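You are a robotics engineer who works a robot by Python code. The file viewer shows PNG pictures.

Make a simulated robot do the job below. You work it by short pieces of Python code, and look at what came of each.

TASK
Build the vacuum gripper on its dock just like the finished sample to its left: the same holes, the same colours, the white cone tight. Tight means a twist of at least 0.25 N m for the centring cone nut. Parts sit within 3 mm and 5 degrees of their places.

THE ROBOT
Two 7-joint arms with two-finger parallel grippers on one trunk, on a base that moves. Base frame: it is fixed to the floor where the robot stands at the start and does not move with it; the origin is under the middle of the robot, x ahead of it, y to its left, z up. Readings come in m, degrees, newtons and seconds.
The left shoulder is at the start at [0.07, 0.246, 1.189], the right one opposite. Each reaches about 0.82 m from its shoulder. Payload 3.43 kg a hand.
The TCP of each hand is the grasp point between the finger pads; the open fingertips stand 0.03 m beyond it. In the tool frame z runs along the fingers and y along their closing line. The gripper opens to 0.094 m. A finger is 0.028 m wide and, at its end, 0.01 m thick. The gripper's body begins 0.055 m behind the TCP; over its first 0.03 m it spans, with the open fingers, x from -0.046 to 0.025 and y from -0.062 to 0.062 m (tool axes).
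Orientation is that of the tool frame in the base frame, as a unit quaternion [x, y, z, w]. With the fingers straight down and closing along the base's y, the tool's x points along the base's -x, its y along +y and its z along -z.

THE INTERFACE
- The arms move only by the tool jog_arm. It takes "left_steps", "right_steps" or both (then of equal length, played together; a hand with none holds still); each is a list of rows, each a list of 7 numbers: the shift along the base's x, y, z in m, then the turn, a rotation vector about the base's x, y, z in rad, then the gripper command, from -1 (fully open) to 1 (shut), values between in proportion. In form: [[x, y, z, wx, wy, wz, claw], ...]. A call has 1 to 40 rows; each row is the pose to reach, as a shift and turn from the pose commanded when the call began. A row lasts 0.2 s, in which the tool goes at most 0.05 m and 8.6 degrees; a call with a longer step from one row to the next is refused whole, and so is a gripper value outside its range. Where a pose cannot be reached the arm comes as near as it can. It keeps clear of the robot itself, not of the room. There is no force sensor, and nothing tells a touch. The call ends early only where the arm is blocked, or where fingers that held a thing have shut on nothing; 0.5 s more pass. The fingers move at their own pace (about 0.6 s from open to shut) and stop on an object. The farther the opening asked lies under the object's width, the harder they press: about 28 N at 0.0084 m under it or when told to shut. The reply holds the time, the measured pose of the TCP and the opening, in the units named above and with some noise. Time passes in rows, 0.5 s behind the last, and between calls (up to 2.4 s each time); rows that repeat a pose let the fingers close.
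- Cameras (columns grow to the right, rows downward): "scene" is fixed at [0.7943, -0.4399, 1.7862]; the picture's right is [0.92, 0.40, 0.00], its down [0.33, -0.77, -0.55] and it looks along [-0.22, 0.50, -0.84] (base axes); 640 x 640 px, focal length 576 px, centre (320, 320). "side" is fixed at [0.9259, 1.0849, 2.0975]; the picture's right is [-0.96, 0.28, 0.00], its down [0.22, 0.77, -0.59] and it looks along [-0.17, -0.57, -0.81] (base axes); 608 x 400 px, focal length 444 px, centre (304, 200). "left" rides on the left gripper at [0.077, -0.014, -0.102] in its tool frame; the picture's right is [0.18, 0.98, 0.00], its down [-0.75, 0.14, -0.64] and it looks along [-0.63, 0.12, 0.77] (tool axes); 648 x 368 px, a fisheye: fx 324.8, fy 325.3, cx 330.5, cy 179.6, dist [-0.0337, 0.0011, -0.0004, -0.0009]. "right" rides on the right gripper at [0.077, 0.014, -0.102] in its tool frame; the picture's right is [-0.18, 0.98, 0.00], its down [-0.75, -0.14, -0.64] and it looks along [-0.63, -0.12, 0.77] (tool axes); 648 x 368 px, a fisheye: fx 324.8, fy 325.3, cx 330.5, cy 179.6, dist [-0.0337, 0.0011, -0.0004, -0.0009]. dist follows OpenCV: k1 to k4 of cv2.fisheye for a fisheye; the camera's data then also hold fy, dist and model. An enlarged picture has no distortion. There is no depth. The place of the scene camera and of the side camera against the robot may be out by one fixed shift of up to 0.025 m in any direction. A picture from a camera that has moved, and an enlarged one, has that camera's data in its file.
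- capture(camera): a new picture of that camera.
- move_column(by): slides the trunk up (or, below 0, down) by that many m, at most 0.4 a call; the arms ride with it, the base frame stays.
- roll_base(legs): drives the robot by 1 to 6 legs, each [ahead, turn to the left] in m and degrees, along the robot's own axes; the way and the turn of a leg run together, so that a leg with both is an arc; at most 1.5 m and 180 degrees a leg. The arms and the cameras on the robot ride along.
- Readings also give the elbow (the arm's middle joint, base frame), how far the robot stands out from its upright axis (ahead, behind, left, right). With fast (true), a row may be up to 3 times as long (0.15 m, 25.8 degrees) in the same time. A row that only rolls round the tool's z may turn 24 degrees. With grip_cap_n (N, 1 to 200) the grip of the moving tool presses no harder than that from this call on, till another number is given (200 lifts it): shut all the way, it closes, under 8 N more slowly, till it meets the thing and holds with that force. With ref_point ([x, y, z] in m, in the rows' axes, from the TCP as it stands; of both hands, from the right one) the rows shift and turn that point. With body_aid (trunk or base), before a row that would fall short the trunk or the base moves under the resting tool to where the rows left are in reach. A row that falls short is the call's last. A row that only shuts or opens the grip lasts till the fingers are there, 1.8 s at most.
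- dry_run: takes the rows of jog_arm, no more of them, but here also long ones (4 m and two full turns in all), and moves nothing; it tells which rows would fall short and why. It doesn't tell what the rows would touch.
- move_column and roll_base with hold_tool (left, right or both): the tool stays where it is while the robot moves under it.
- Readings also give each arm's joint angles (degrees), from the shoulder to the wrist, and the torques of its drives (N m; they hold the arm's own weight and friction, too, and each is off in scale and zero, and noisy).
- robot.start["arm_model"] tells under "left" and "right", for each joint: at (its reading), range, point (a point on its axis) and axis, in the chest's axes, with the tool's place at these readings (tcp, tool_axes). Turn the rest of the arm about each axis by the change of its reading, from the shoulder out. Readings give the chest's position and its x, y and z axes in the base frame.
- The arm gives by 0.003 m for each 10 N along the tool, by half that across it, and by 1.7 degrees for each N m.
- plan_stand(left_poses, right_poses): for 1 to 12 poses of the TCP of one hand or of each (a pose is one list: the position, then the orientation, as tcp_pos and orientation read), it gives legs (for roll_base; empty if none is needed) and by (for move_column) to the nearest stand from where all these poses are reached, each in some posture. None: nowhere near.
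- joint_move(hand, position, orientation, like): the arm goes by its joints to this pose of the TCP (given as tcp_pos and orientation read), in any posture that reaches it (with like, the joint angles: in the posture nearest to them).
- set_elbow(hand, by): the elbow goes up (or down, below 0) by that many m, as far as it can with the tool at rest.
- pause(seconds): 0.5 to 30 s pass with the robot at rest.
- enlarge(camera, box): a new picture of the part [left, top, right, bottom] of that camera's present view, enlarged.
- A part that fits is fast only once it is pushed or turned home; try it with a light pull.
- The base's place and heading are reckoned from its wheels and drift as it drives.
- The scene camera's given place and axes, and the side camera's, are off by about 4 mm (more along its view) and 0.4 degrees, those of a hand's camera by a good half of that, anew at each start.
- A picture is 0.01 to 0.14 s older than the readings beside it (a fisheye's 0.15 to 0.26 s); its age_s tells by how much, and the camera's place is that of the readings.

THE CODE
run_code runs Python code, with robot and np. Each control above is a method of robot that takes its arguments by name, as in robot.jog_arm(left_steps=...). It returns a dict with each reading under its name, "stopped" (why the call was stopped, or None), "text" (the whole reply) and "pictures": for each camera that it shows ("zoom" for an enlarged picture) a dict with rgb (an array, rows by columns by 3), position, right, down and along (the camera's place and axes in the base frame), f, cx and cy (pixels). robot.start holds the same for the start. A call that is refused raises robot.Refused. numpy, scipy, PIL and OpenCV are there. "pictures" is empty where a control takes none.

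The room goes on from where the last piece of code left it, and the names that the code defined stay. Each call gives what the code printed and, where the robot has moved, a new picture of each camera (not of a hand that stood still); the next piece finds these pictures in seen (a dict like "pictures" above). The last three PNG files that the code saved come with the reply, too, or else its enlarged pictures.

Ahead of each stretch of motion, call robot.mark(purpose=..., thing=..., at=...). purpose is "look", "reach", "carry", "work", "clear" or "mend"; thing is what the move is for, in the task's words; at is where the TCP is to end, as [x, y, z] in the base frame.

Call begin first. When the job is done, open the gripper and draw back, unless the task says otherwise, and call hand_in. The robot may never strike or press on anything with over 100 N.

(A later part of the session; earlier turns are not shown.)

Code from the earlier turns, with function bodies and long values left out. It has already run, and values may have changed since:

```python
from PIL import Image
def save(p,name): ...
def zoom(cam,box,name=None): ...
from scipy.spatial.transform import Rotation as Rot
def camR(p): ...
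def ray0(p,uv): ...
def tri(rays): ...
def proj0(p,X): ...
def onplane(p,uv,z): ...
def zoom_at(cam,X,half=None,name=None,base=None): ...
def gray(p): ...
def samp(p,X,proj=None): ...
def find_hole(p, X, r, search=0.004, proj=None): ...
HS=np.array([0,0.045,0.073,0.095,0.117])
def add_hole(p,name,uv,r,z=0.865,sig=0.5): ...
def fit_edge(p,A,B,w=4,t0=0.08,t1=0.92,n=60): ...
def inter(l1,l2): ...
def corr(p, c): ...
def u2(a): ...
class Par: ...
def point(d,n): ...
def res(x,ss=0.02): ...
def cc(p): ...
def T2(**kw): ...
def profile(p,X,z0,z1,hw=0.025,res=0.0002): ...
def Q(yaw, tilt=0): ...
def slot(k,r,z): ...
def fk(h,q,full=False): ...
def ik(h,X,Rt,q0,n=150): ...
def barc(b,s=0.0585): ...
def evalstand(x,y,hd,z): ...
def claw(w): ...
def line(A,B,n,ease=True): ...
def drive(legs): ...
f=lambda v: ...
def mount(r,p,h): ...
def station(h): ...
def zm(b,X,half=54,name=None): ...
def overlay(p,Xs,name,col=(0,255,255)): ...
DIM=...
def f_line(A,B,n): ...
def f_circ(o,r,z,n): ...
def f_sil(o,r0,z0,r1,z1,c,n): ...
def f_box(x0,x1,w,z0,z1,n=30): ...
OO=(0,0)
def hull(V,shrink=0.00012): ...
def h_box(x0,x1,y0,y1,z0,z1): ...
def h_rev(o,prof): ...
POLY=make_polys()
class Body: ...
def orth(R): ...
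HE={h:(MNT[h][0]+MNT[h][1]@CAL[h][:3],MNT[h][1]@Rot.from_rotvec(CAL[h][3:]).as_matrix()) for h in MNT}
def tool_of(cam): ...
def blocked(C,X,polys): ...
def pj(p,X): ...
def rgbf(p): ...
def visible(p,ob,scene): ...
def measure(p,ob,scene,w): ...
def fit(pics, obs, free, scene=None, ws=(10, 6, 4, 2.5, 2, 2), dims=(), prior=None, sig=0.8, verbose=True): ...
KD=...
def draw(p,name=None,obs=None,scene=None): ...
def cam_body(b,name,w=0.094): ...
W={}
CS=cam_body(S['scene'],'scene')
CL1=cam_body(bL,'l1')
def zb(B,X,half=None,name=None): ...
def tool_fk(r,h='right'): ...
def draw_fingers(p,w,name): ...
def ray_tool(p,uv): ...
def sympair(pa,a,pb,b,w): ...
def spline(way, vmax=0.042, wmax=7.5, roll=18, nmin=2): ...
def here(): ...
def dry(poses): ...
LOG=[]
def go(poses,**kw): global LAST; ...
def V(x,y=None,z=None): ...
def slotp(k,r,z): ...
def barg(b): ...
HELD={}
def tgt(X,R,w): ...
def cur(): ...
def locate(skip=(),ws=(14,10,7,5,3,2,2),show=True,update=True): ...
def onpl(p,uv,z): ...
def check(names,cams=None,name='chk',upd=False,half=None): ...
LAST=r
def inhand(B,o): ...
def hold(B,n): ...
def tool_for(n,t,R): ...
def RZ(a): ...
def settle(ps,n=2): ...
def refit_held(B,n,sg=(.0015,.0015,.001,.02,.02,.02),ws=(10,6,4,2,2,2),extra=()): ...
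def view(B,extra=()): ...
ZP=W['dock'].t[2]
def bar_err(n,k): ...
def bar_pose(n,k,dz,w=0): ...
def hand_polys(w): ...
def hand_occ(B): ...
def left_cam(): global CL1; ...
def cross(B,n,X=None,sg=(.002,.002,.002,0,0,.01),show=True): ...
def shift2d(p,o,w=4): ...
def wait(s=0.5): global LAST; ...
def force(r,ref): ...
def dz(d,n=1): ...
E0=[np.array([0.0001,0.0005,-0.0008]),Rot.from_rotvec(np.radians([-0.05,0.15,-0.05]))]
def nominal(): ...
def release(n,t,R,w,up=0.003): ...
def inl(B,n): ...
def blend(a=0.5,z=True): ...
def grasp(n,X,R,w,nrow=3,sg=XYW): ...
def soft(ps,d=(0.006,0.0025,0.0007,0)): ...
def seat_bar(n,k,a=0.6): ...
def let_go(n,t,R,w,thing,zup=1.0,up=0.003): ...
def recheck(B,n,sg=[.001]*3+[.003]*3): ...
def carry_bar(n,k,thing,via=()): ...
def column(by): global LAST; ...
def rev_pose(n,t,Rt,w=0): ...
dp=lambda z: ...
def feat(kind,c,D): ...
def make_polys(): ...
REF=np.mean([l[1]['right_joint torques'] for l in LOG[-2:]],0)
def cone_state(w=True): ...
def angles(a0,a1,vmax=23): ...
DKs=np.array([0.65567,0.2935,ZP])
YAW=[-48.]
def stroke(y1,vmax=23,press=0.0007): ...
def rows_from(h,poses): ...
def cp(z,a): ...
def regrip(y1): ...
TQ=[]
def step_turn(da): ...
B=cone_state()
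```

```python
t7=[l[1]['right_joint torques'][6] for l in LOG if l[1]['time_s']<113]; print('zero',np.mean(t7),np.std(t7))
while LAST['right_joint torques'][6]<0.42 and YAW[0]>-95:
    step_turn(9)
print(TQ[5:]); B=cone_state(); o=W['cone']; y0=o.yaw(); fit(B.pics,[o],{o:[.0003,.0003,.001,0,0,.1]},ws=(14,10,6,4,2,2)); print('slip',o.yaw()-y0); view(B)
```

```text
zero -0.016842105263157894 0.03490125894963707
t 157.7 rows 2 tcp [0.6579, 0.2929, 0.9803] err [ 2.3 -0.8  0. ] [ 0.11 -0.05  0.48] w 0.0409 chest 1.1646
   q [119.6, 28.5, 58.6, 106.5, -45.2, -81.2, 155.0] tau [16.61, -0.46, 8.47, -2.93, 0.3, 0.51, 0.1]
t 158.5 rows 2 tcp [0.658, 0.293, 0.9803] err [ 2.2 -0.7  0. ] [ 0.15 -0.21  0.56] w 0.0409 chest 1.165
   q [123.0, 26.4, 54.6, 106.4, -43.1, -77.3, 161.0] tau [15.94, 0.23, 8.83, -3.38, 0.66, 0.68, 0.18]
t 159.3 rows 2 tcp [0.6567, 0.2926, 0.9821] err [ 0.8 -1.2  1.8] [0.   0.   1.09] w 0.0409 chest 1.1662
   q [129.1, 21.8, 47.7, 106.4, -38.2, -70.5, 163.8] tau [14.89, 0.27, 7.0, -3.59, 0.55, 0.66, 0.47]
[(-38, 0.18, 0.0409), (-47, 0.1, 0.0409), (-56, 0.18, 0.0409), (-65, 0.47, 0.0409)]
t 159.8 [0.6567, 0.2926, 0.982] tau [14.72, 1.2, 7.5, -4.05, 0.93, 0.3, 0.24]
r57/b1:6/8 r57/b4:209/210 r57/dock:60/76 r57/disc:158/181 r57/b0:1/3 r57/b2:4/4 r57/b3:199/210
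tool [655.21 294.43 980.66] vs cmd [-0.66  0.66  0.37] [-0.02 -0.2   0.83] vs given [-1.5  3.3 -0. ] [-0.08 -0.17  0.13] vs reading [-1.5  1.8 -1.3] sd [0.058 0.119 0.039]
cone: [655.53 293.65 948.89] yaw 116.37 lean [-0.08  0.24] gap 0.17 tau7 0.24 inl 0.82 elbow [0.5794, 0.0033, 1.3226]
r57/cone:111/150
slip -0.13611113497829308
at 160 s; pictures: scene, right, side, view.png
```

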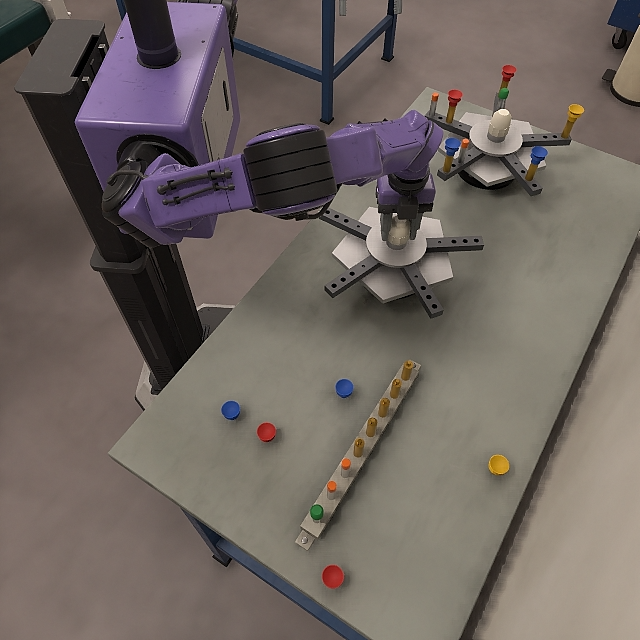

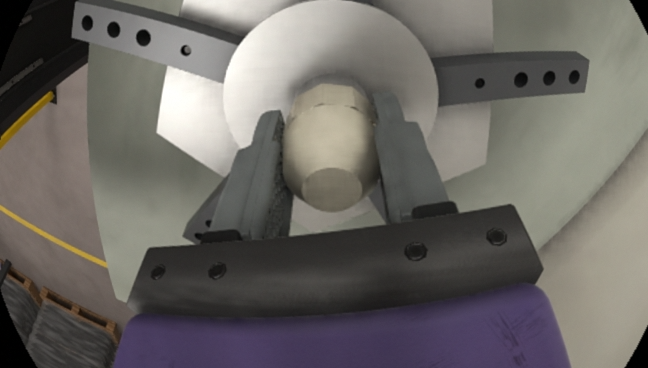

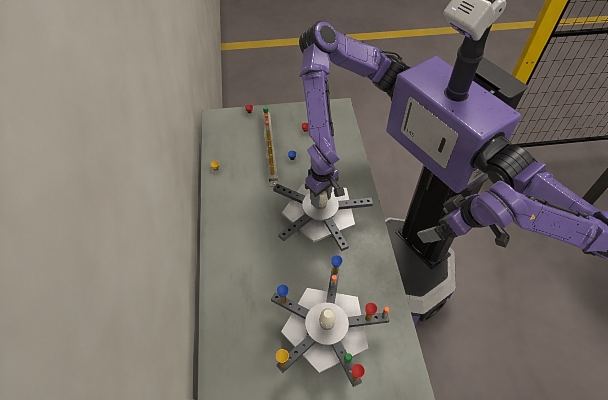

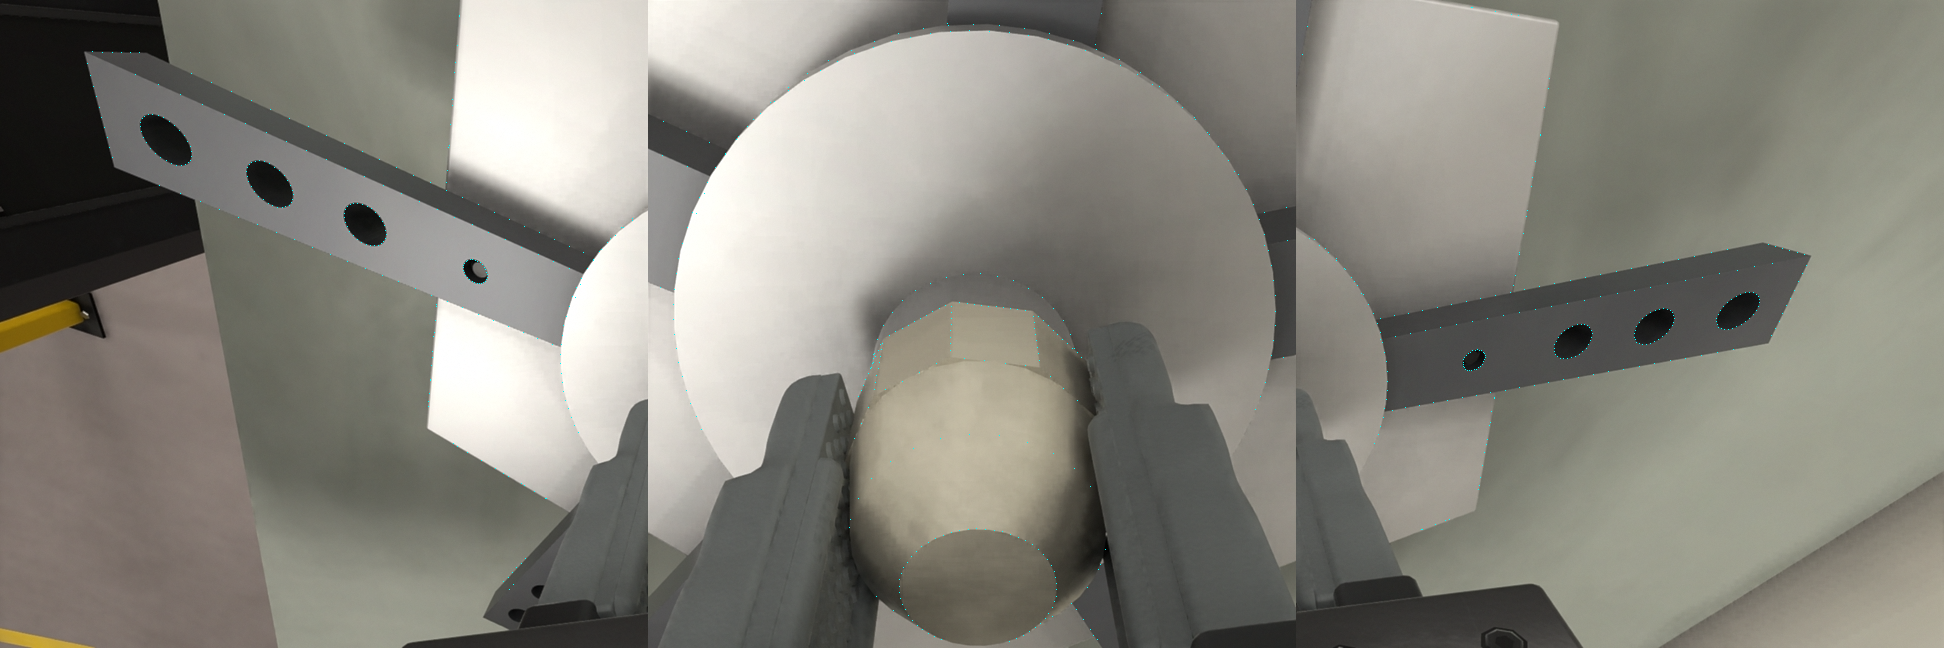

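```python
step_turn(9)
B=cone_state(); o=W['cone']; y0=o.yaw(); fit(B.pics,[o],{o:[.0003,.0003,.001,0,0,.1]},ws=(14,10,6,4,2,2)); print('slip',o.yaw()-y0,o); view(B)
```

```text
t 160.6 rows 2 tcp [0.6568, 0.2926, 0.982] err [ 0.8 -1.2  1.7] [0.   0.   1.57] w 0.0409 chest 1.1641
   q [134.9, 16.2, 40.9, 106.3, -31.5, -63.9, 165.2] tau [14.8, 0.85, 6.33, -4.32, 0.48, 1.25, 0.71]
t 161.1 [0.6568, 0.2927, 0.982] tau [15.1, 0.79, 5.93, -4.74, 0.41, 1.11, 0.67]
r58/b4:207/208 r58/dock:56/72 r58/disc:153/180 r58/b3:194/209
tool [655.31 294.52 980.6 ] vs cmd [-0.69  0.73  0.31] [-0.07 -0.22  1.3 ] vs given [-1.4  2.3 -0.1] [-0.04 -0.23  0.03] vs reading [-1.5  1.8 -1.4] sd [0.061 0.135 0.043]
cone: [655.52 293.69 948.83] yaw 107.83 lean [-0.07  0.27] gap 0.11 tau7 0.67 inl 0.8 elbow [0.5638, 0.026, 1.3491]
r58/cone:112/149
slip 0.07105393311839237 cone: [655.54 293.74 949.  ] yaw 107.91 lean [-0.07  0.27]
at 161 s; pictures: scene, right, side, view.png
```

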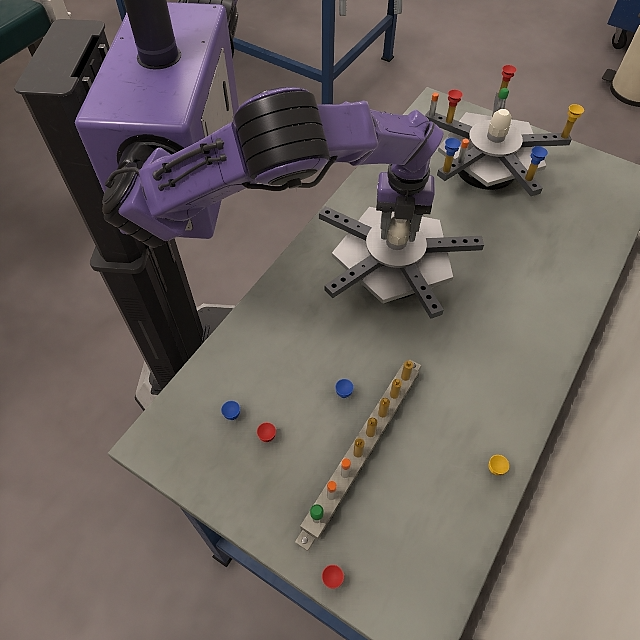

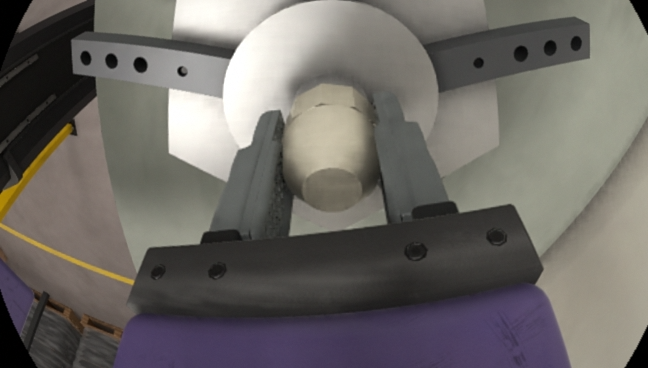

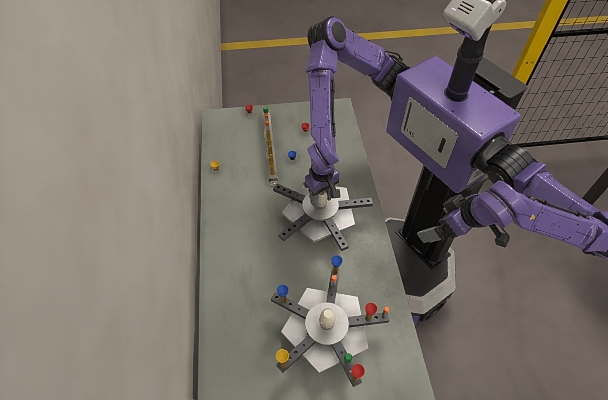

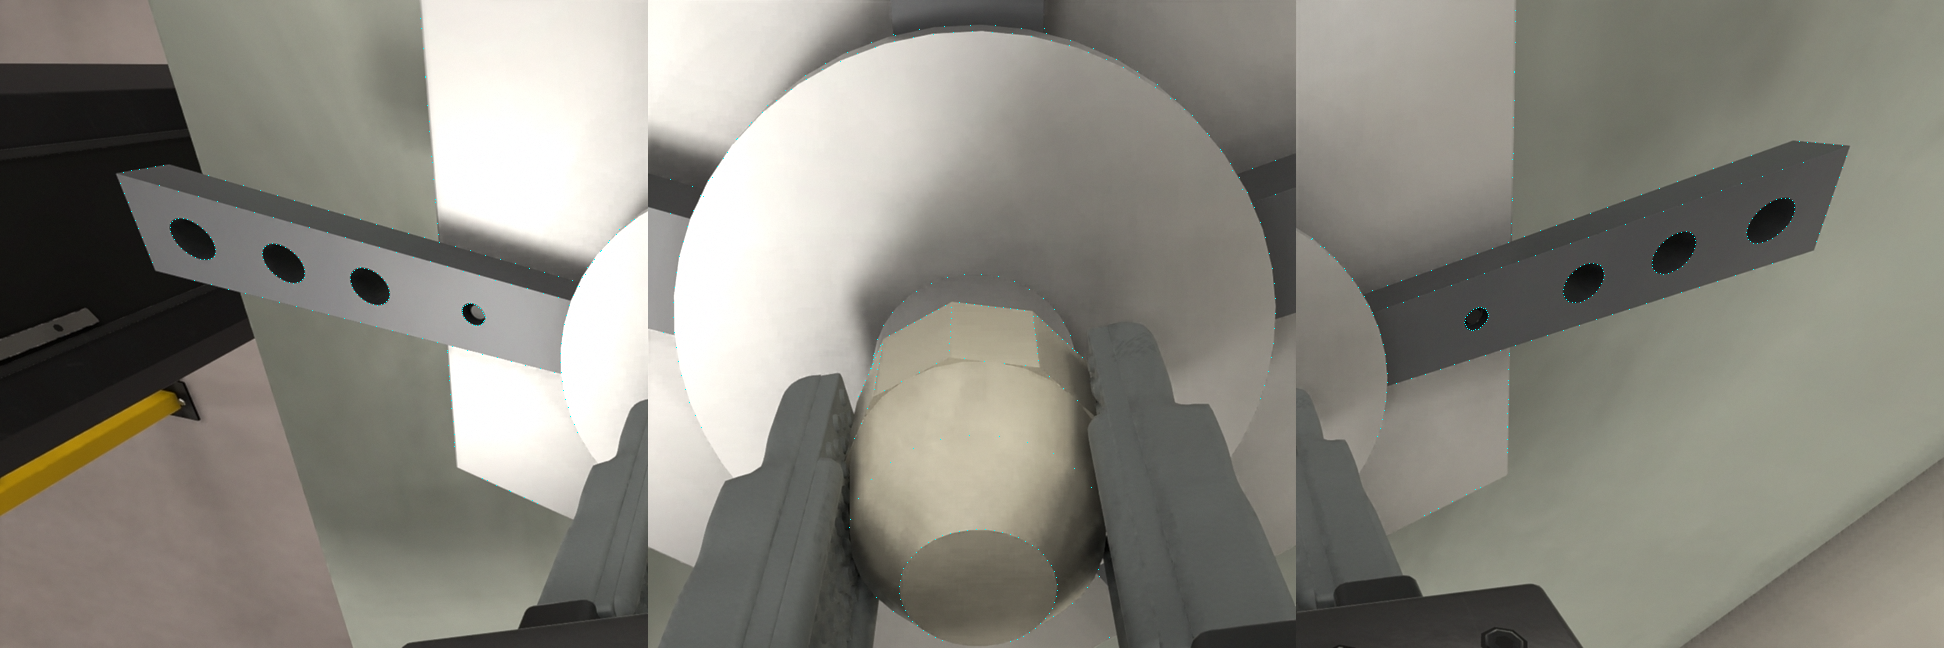

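```python
def boxpts(x0,x1,y0,y1,z0,z1,s=0.006):
    g=[np.linspace(a,b,max(2,int(abs(b-a)/s)+1)) for a,b in((x0,x1),(y0,y1),(z0,z1))]; G=np.stack(np.meshgrid(*g,indexing='ij'),-1); m=np.ones(G.shape[:3],bool); m[1:-1,1:-1,1:-1]=False; return G[m]
SPIG=0.016
def clearance(ps,ignore=()):
    best=(9,None,None); prev=here()
    for i,P_ in enumerate(ps):
        for X,R,c in line(prev,P_,3,False):
            w=max((1-c)*0.047,LAST['right_width'] if HELD else 0)
            pts=[boxpts(-.046,.025,-.064,.064,-.06,-.055,.01),boxpts(.055,.105,-.005,.035,-.12,-.083,.01)]
            for s in(-1,1): pts+=[boxpts(-.014,.014,s*w/2,s*(w/2+.010),.01,.03),boxpts(-.015,.015,s*w/2,s*(w/2+.0145),-.055,.01)]
            for n,(th,Rh) in HELD.items():
                rr,z0={'cup':(.016,0.0)}.get(W[n].kind,(.008,-SPIG)); q=np.vstack([f_circ(OO,rr,z,12)[0] for z in(z0,0.01,0.026)]); pts.append((q@Rh.T+th)@HE['right'][1].T+HE['right'][0])
            Pw=R.apply(np.vstack(pts))+X
            for o in W.values():
                if o.name in HELD or o.name in ignore or np.linalg.norm((o.t-X)[:2])>0.3: continue
                Pl=(Pw-o.t)@o.R
                for A,b,cc_,r in POLY[o.kind][:3]:
                    d=(Pl@A.T+b).max(1).min()
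                    if d<best[0]: best=(round(float(d),4),o.name,i)
        prev=P_
    return best
def safe_go(ps,ignore=(),need=0.006,**kw):
    d=dry(ps); assert d.startswith('every'),d
    c=clearance(ps,ignore); print('clearance',c); assert c[0]>need,c
    return go(ps,**kw)
E0[0]=np.array([0.0003,0.0009,0.0]); E0[1]=Rot.from_rotvec([0.0015,0.0008,0])
let_go('cone',V(DKs,ZP+0.0381),RZ(W['cone'].yaw()),.06,'white centring cone nut',zup=1.045,up=0.0005)
PY=55
def reach_peg(n,thing,zup,via=()):
    g=W[n].t; h=here(); w=0.034
    robot.mark(purpose='reach',thing=thing,at=list(g+[0,0,.043]))
    safe_go(spline([h,(V(h[0],zup),h[1],h[2]),*via,tgt(V(g,1.0),Q(PY),w),tgt(g+[0,0,.093],Q(PY),w)],vmax=0.044,wmax=8.2),need=0.004)
    B=locate(); print('inl',inl(B,n)); return B
B=reach_peg('st4','first brass stem',1.055,via=[tgt(V(0.70,0.19,1.055),Q(-20),.05)])
recheck(B,'cone',[.001]*3+[.003,.003,.03]); recheck(B,'disc',[.001]*3+[.003,.003,0])
for b in range(5): recheck(B,f'b{b}')
```

```text
t 162.3 rows 3 tcp [0.6558, 0.2935, 0.9809] err [-0.2 -0.3  0.1] [ 0.02 -0.16  0.17] w 0.0603 chest 1.1638
   q [137.9, 12.8, 37.5, 106.4, -27.1, -60.5, 162.3] tau [15.34, 1.71, 4.27, -5.23, 0.06, 0.11, -0.05]
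clearance (0.0083, 'cone', 0)
t 166.9 rows 20 tcp [0.759, 0.0599, 0.9519] err [-0.1 -2.8  0.2] [0.09 0.05 0.13] w 0.0329 chest 1.1637
   q [126.3, 63.1, 43.0, 106.1, -53.1, -86.6, 23.4] tau [13.9, -4.39, 8.13, -1.01, -0.06, -0.04, 0.02]
r59/rack:60/70 r59/cupY:147/148 r59/st2:144/156 r59/st3:138/157 r59/st4:124/144 r59/b1:59/64 r59/dock:10/25 r59/disc:33/35
tool [758.07  62.15 952.29] vs cmd [-0.99 -0.54  0.59] [-0.01  0.24  0.08] vs given [-2.   0.4 -0. ] [-0.05  0.06 -0.02] vs reading [-0.9  2.3  0.4] sd [0.05  0.064 0.054]
inl 0.9166666666666666
scene/cone:9/10 left/cone:161/221 side/cone:207/235
placed cone: [655.64 293.67 948.73] yaw 107.72 lean [ 0.06 -0.12] off [-0.03  0.17 -0.09]
scene/disc:39/42 left/disc:162/182 side/disc:170/187
placed disc: [655.24 293.66 926.79] yaw 0.00 lean [ 0.06 -0.04] off [ 0.09  0.07 -0.09]
scene/b0:146/160 left/b0:202/216 side/b0:212/219
placed b0: [649.97 333.47 910.66] yaw 98.58 lean [-0.16  0.11] off [-0.06  0.12 -0.22]
left/b1:180/193 side/b1:177/193
placed b1: [637.03 257.82 910.61] yaw -117.71 lean [-0.13 -0.27] off [-0.02 -0.17 -0.1 ]
left/b2:129/142 side/b2:202/204
placed b2: [683.54 265.45 910.86] yaw -45.25 lean [ 0.11 -0.2 ] off [0.04 0.06 0.05]
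left/b3:206/206 side/b3:215/224
placed b3: [691.05 311.66 910.78] yaw 26.63 lean [0.2  0.02] off [-0.02  0.12 -0.13]
scene/b4:204/204 left/b4:219/227 side/b4:206/206
placed b4: [615.94 300.54 910.74] yaw 170.56 lean [-0.   -0.07] off [-0.14  0.17 -0.15]
at 167 s; pictures: scene, right, side, view.png
```

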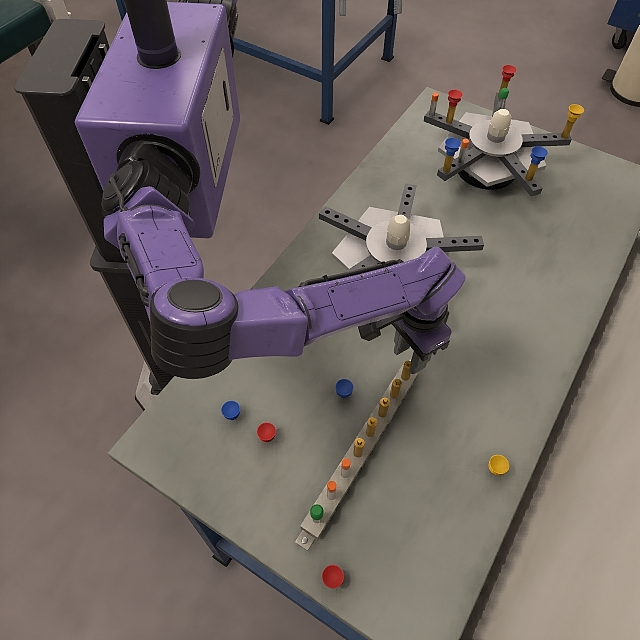

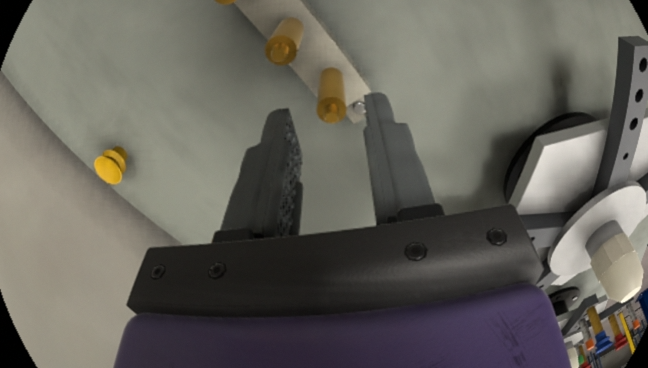

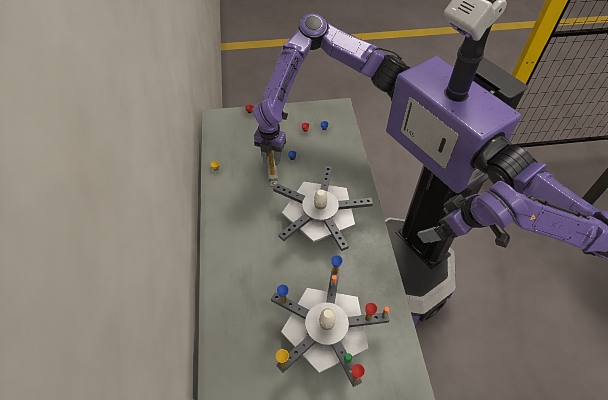

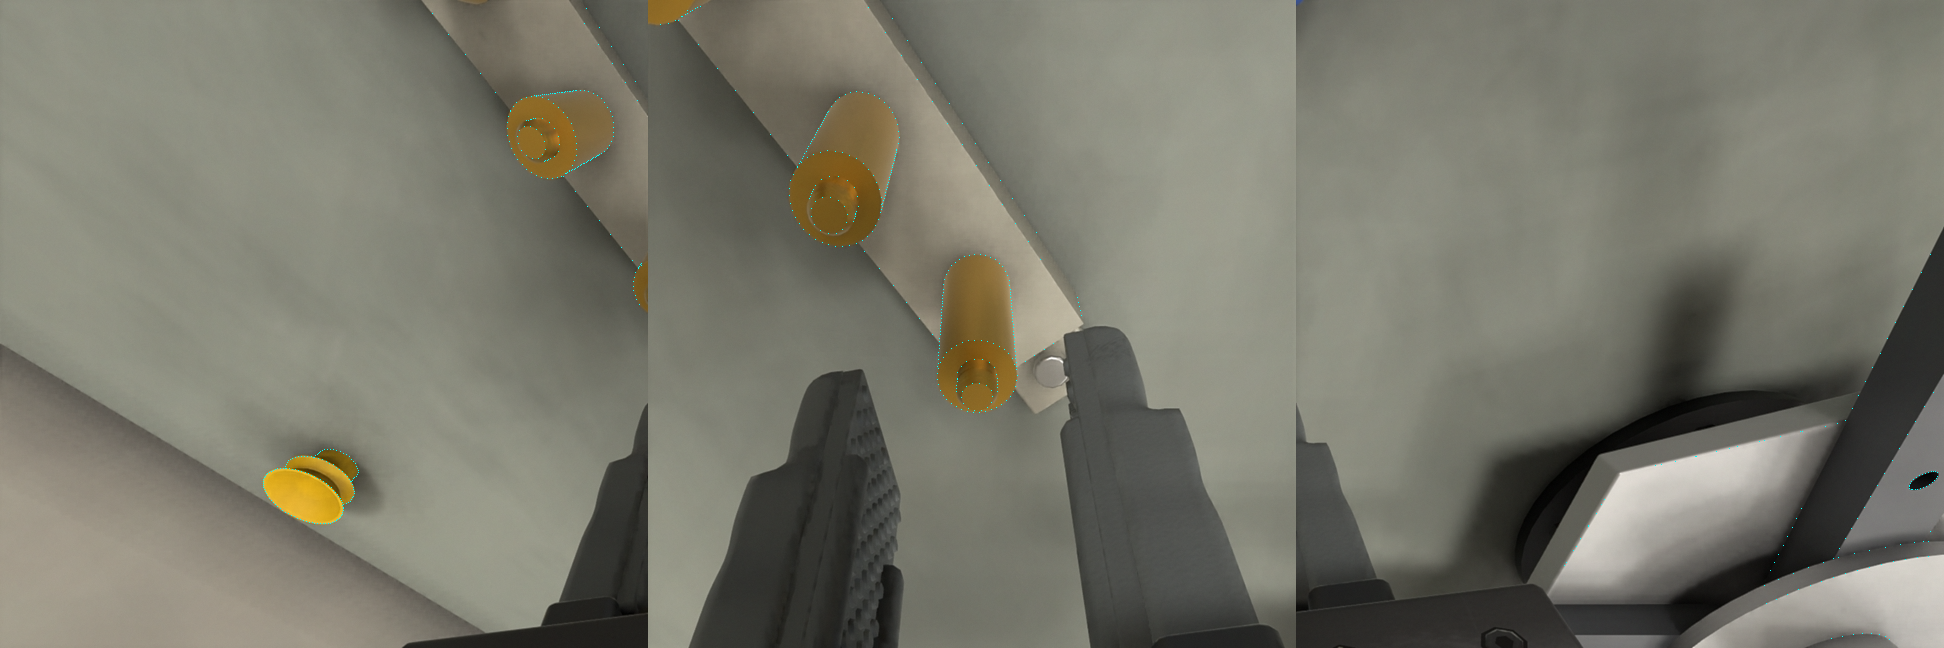

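```python
SLOT={0:'b3',1:'b0',2:'b4',3:'b1',4:'b2'}
def holep(k,h): o=W[SLOT[k]]; return o.t+o.R@[HS[h],0,0.016]
def grasp_peg(n,wexp):
    blend(0.5,False); B=grasp(n,W[n].t+[0,0,.043],Q(PY),.034,nrow=4,sg=[.0003,.0003,0,.005,.005,0])
    assert abs(LAST['right_width']-wexp)<0.003 and inl(B,n)>0.55; return B
def carry_peg(n,k,hh,yw,thing,zt=1.03,via=(),hov=None):
    h=here(); nominal(); T_=holep(k,hh); E=rev_pose(n,T_+[0,0,hov or SPIG+0.003],Q(yw))
    robot.mark(purpose='carry',thing=thing,at=list(rev_pose(n,T_,Q(yw))[0]))
    up=[(h[0]+[0,0,d],h[1],1.) for d in(0.005,0.014,0.028)]
    safe_go(up+soft(spline([up[-1],(V(h[0],1.01),h[1],1.),*via,(V(E[0],zt),E[1],1.),E],vmax=0.042)),ignore=['rack',SLOT[k]]); wait()
    B=locate(show=False); print('inl',inl(B,n),W[n],(W[n].t-T_)*1e3); return B
B=grasp_peg('st4',0.016)
B=carry_peg('st4',0,4,55,'first brass stem to the outer hole of its bar',hov=0.021)
pz=zb(B,W['st4'].t+[0,0,.015]); B.pics.append(pz)
cross(B,'st4',sg=(.002,.002,.002,.02,.02,0),show=False)
ps3=[pz,zb(CL1,W['st4'].t,18),zb(CS,W['st4'].t)]
def show(ps,name='view'): Image.fromarray(np.hstack([np.pad(draw(p),((0,648-p['rgb'].shape[0]),(0,0),(0,0))) for p in ps])).save(name+'.png')
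show(ps3)
```

```text
t 169.2 rows 8 tcp [0.7597, 0.0625, 0.902] err [-0.  -0.9  0.3] [-0.06  0.09  0.07] w 0.0148 chest 1.1637
   q [120.1, 60.7, 41.3, 104.6, -58.9, -77.8, 21.2] tau [13.26, -3.87, 7.3, -0.27, 0.26, -0.06, 0.01]
r60/rack:36/54 r60/cupY:155/155 r60/st2:131/144 r60/st3:205/230 r60/dock:9/9
tool [758.8   64.54 902.39] vs cmd [-0.92  1.12  0.69] [-0.03  0.23  0.05] vs given [-1.7 -0.6 -0.3] [ 0.05  0.11 -0.01] vs reading [-0.9  2.   0.4] sd [0.028 0.054 0.051]
moved [-0.31  0.65  0.  ] in hand (array([ 0.009 , -0.4021, 43.6882]), array([ 0.4306,  0.3076, 55.3694])) inl 0.9056603773584906
clearance (0.0153, 'st3', 2)
t 173.4 rows 18 tcp [0.7949, 0.3621, 0.9916] err [-0.6 -1.3  0.5] [0.03 0.13 0.03] w 0.0148 chest 1.1639
   q [108.9, 7.2, 56.7, 57.4, -29.0, -91.4, 31.0] tau [20.99, 1.46, 5.75, -4.37, -0.09, 0.01, 0.01]
t 173.9 [0.7949, 0.3617, 0.9915] tau [20.85, 1.33, 6.08, -4.14, 0.02, -0.08, -0.03]
r61/dock:34/47 r61/b3:120/128 r61/b0:151/151 r61/disc:20/22
tool [794.13 363.59 990.68] vs cmd [-1.34  0.14 -0.41] [0.11 0.19 0.07] vs given [-2.5 -0.3  0.3] [ 0.06 -0.01  0.09] vs reading [-0.8  1.9 -0.8] sd [0.185 0.19  0.101]
inl 0.8679245283018868 st4: [793.94 363.36 946.99] yaw -0.30 lean [ 0.15 -0.02] [-1.7532 -0.7389 20.591 ]
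scene/st4:32/36 left/st4:18/22 side/st4:16/17
others minus hand camera [-0.23 -0.05  0.07] [0.01 0.18 0.  ] sd [0.08 0.11 0.08]
at 174 s; pictures: scene, right, side, view.png
```

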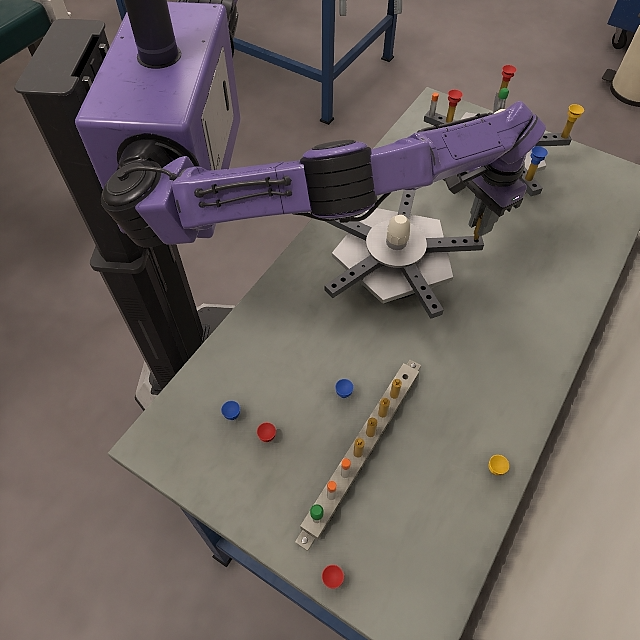

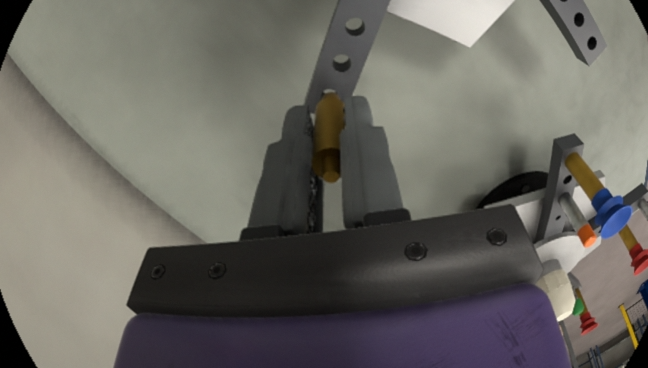

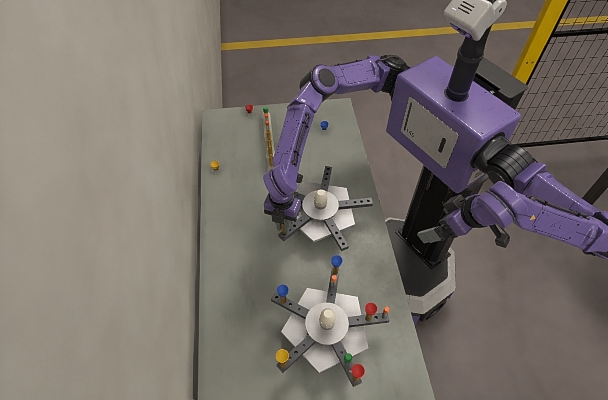

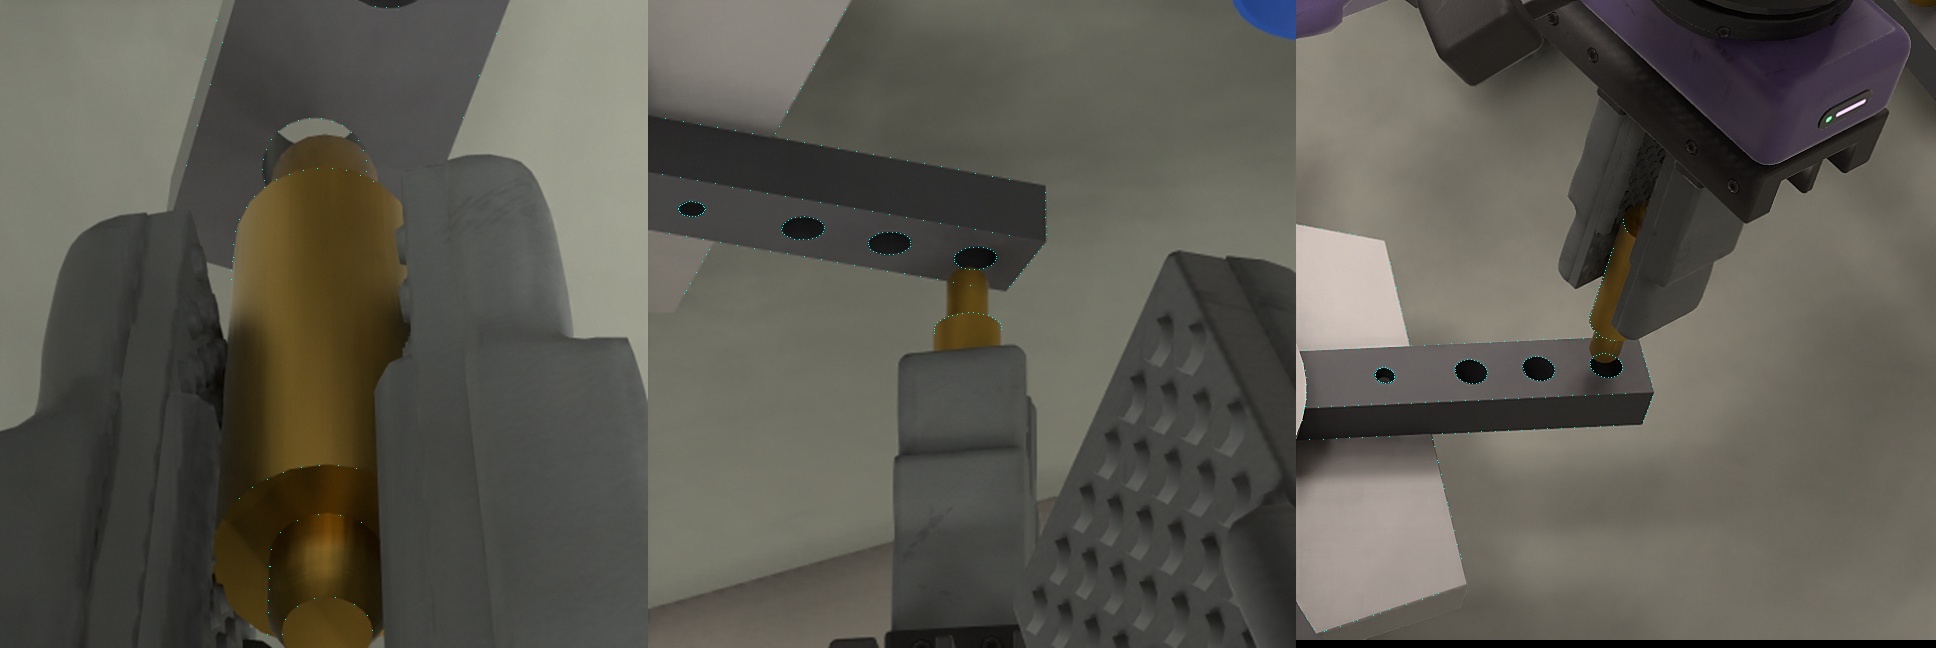

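```python
DIM.update(pr=0.00493,pL=0.012,pt=0.004,pT=0.014)
_feat2=feat
def feat(kind,c,D):
    P_,T_,G=_feat2(kind,c,D)
    if kind in('stem','orange','green'):
        F=f_sil(OO,D['pr'],-D['pL'],D['pr'],0,c,12)+[f_circ(OO,D['pr'],-D['pL'],30),f_circ(OO,D['pt'],-D['pT'],20)]
        P_=np.vstack([P_]+[f[0] for f in F]);T_=np.vstack([T_]+[f[1] for f in F]);G=np.r_[G,np.full(74,99)]
    return P_,T_,G
KD['stem']+=['pr','pL','pT']
o=W['st4']; t0=o.t.copy()
fit(ps3+B.pics[1:2],[o],{o:[.0005,.0005,.0003,.005,.005,0]},ws=(6,4,3,2,2),dims=['pr','pL','pT']); print({k:round(DIM[k]*1e3,2) for k in('pr','pL','pT')},o,(o.t-t0)*1e3); hold(B,'st4'); show(ps3,'o1')
SPIG=DIM['pT']
def tip_err(n,T_): o=W[n]; e=(o.t-o.R[:,2]*SPIG-T_)*1e3; print(n,'tip vs hole',np.round(e,2),'base gap',round((o.t-T_)[2]*1e3,2),'lean',np.round(np.degrees(o.R[:2,2]),2)); return e
def enter_peg(n,k,hh,yw,a=0.65):
    global REF
    T_=holep(k,hh); tip_err(n,T_); REF=np.mean([l[1]['right_joint torques'] for l in LOG[-2:]],0); blend(a)
    go([rev_pose(n,T_+[0,0,SPIG+d],Q(yw)) for d in(0.0015,0.0003,-0.0013,-0.003,-0.0045)])
    B=locate(show=False,update=False); e=tip_err(n,T_); print('F',force(LAST,REF),'inl',inl(B,n)); return B,e[2]<-2 and inl(B,n)>0.6
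B,ok=enter_peg('st4',0,4,55)
if ok:
    T_=holep(0,4); robot.mark(purpose='work',thing='first brass stem: press home',at=list(rev_pose('st4',T_,Q(55))[0]))
    go(line(here(),rev_pose('st4',T_+[0,0,-0.003],Q(55)),4)); wait()
    B=locate(show=False,update=False); tip_err('st4',T_); print('F',force(LAST,REF),'inl',inl(B,'st4')); cross(B,'st4',sg=(.002,.002,.002,.02,.02,0))
```

```text
r61/st4:119/154 left/st4:54/90 scene/st4:65/94
{'pr': np.float64(4.9), 'pL': np.float64(13.11), 'pT': np.float64(15.08)} st4: [793.74 363.35 947.09] yaw -0.30 lean [ 0.33 -0.1 ] [-0.2018 -0.0179  0.1002]
st4 tip vs hole [-2.04 -0.73  5.61] base gap 20.69 lean [ 0.33 -0.1 ]
t 175.2 rows 5 tcp [0.7963, 0.3634, 0.9823] err [-0.3 -0.6  1.5] [-0.13 -0.36  0.07] w 0.0148 chest 1.1665
   q [108.5, 6.9, 55.9, 57.8, -30.4, -89.7, 30.9] tau [20.31, 1.53, 5.87, -3.4, 0.22, -0.12, -0.03]
r62/dock:32/44 r62/b3:112/126 r62/b0:143/143 r62/disc:7/9
tool [795.08 364.66 981.99] vs cmd [-1.52  0.65  1.16] [-0.05 -0.25  0.14] vs given [-1.5  1.3  1.8] [0.06 0.16 0.07] vs reading [-1.2  1.3 -0.3] sd [0.206 0.178 0.105]
st4 tip vs hole [-0.35  0.08 -3.07] base gap 12.0 lean [-0.4   0.15]
F [2.2 1.5 0.1] inl 0.8518518518518519
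t 176.3 rows 4 tcp [0.7966, 0.3623, 0.9702] err [-0.  -1.7  2.9] [-0.08 -0.21  0.23] w 0.0148 chest 1.1657
   q [107.3, 6.4, 55.3, 57.2, -30.9, -88.5, 30.1] tau [18.29, 0.42, 5.11, -3.22, 0.07, 0.09, -0.04]
t 176.8 [0.7966, 0.3623, 0.9702] tau [18.51, 0.62, 5.22, -3.34, 0.15, 0.03, 0.0]
r63/dock:32/45 r63/b3:111/119 r63/b0:117/117
tool [795.25 364.7  970.24] vs cmd [-1.36  0.69  2.99] [-0.06 -0.22  0.14] vs given [-3.4 -0.9  0.1] [ 0.06 -0.09  0.05] vs reading [-1.4  2.4  0. ] sd [0.207 0.17  0.109]
st4 tip vs hole [ -0.22   0.11 -14.82] base gap 0.26 lean [-0.36  0.16]
F [ 0.4 -0.9  4.4] inl 0.9259259259259259
scene/st4:35/36 left/st4:22/22 side/st4:17/17
others minus hand camera [ 0.01 -0.01 -0.22] [-0.07 -0.1  -0.  ] sd [0.08 0.12 0.08]
at 177 s; pictures: scene, right, side, o1.png, cross.png
```

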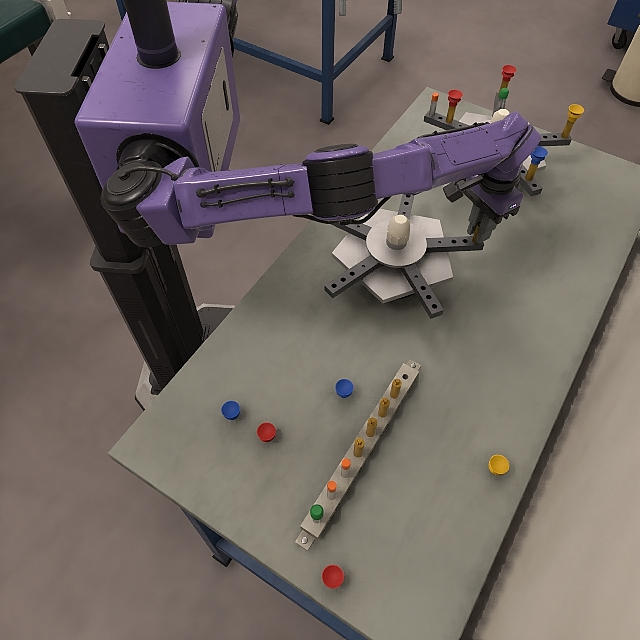

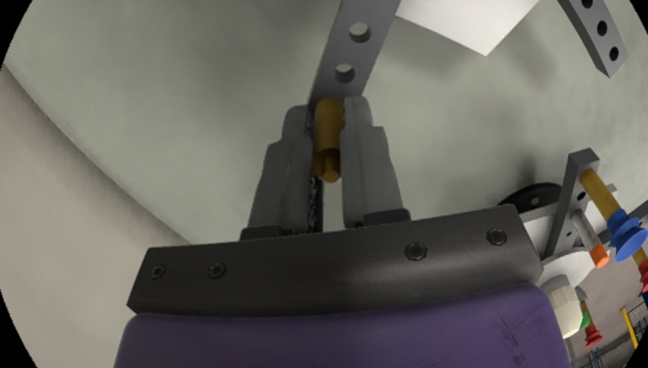

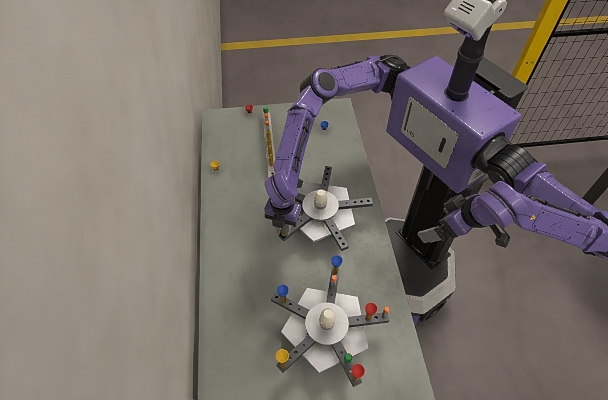

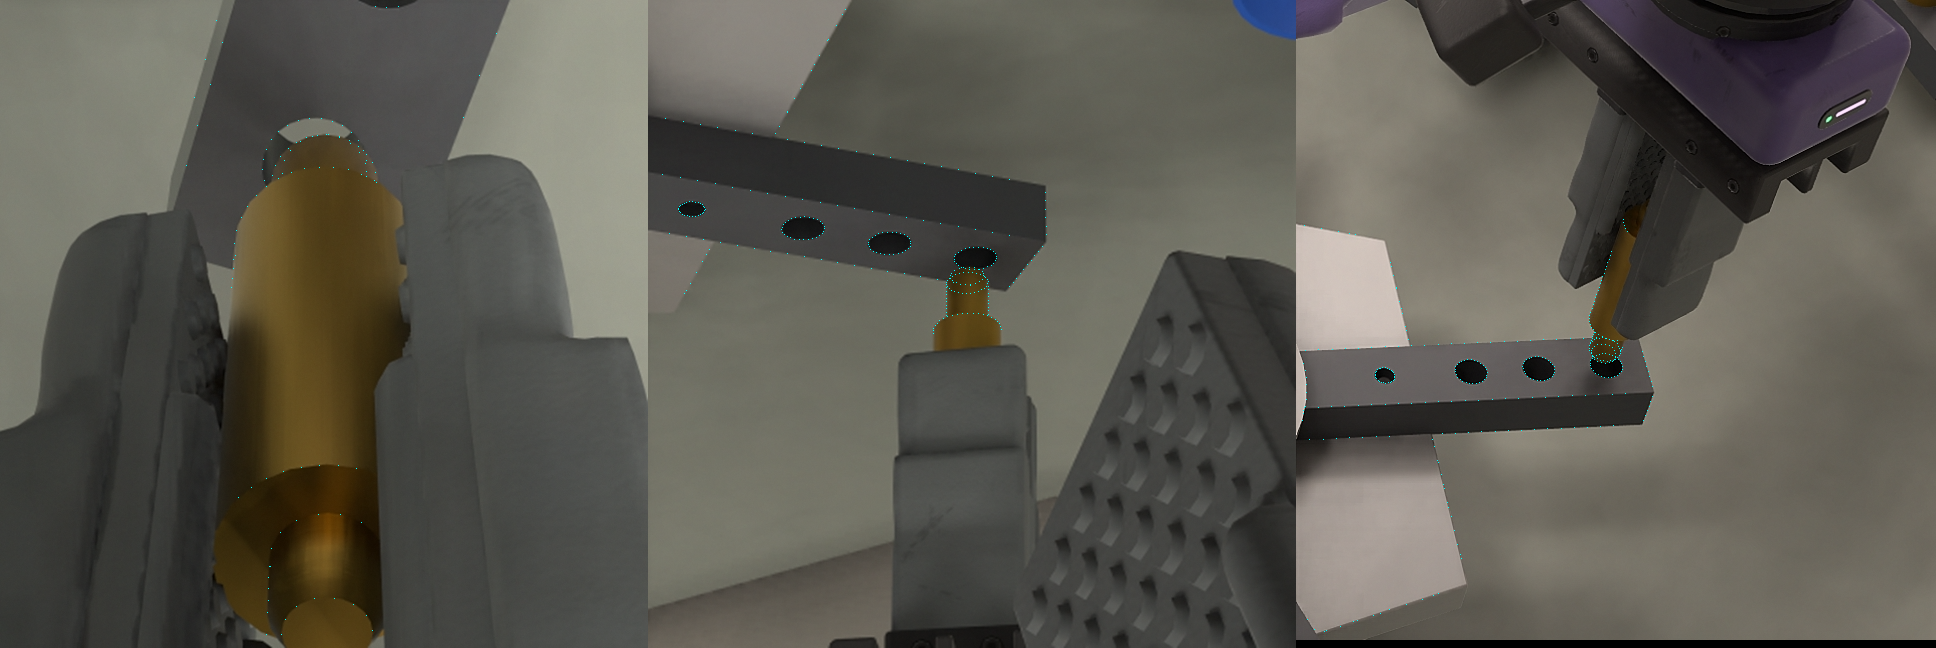

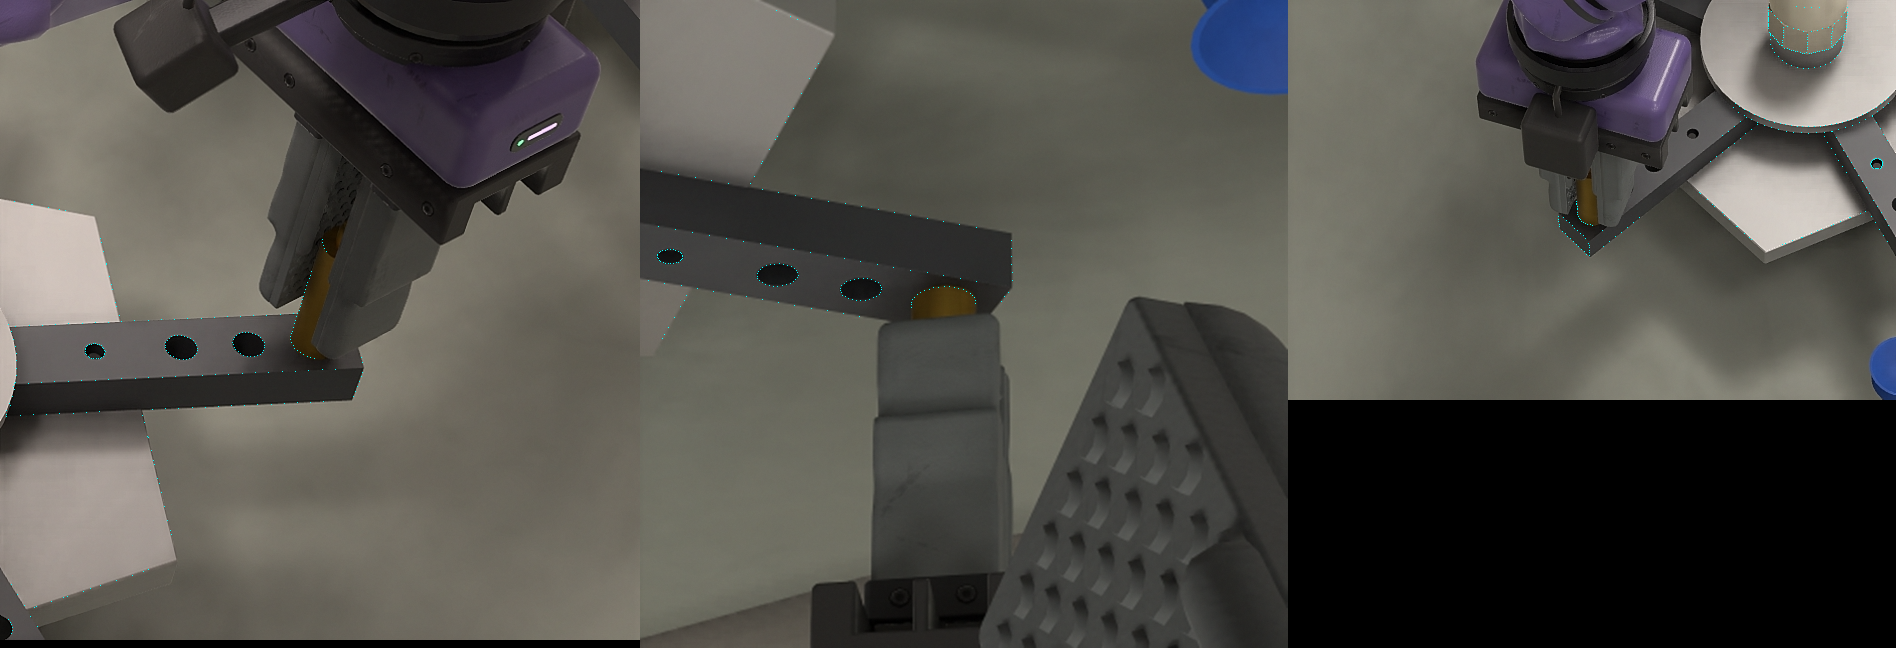

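```python
go([rev_pose('st4',T_+[0,0,-0.006],Q(55))]); print('F',force(LAST,REF))
B=locate(show=False,update=False); tip_err('st4',T_); print(inl(B,'st4'))
robot.mark(purpose='work',thing='first brass stem: light pull',at=list(rev_pose('st4',T_,Q(55))[0]))
go(line(here(),rev_pose('st4',T_+[0,0,0.002],Q(55)),2)); wait(); print('F',force(LAST,REF))
B=locate(show=False,update=False); tip_err('st4',T_); print(inl(B,'st4')); cross(B,'st4',sg=(.002,.002,.002,.02,.02,0));
```

```text
t 177.3 rows 1 tcp [0.7963, 0.3622, 0.9702] err [-0.3 -1.8  5.9] [ 0.08 -0.51  0.07] w 0.0148 chest 1.1658
   q [107.4, 6.5, 55.2, 57.5, -31.2, -88.0, 30.1] tau [15.5, 0.31, 3.74, -1.42, 0.38, 0.04, 0.05]
F [2.8 0.8 9. ]
r64/dock:32/45 r64/b3:111/119 r64/b0:117/117
tool [795.21 364.67 970.27] vs cmd [-1.39  0.66  6.01] [-0.03 -0.26  0.14] vs given [-0.8  1.2  1.7] [-0.11  0.24  0.03] vs reading [-1.1  2.5  0.1] sd [0.208 0.17  0.11 ]
st4 tip vs hole [ -0.21   0.12 -14.8 ] base gap 0.28 lean [-0.4   0.13]
0.9259259259259259
t 178.2 rows 2 tcp [0.7965, 0.3641, 0.9724] err [-0.1  0.1  0.1] [-0.08 -0.21  0.07] w 0.0148 chest 1.1656
   q [107.7, 6.4, 55.2, 57.3, -30.5, -88.8, 30.2] tau [21.13, 0.99, 5.86, -3.79, 0.03, 0.13, 0.0]
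t 178.7 [0.7967, 0.3642, 0.9724] tau [20.78, 1.09, 6.09, -4.13, 0.06, 0.06, -0.01]
F [ 0.2 -0.6  0.3]
r65/dock:31/44 r65/b3:109/117 r65/b0:121/121
tool [795.38 364.76 972.94] vs cmd [-1.23  0.75  0.69] [-0.08 -0.2   0.12] vs given [-3.1  1.2  0.4] [ 0.08 -0.01 -0.07] vs reading [-1.3  0.6  0.5] sd [0.219 0.176 0.111]
st4 tip vs hole [ -0.11   0.16 -12.12] base gap 2.96 lean [-0.34  0.18]
0.9259259259259259
scene/st4:35/37 left/st4:20/22 side/st4:17/17
others minus hand camera [-0.02  0.09 -0.38] [-0.15  0.   -0.  ] sd [0.08 0.1  0.07]
at 179 s; pictures: scene, side, cross.png
```

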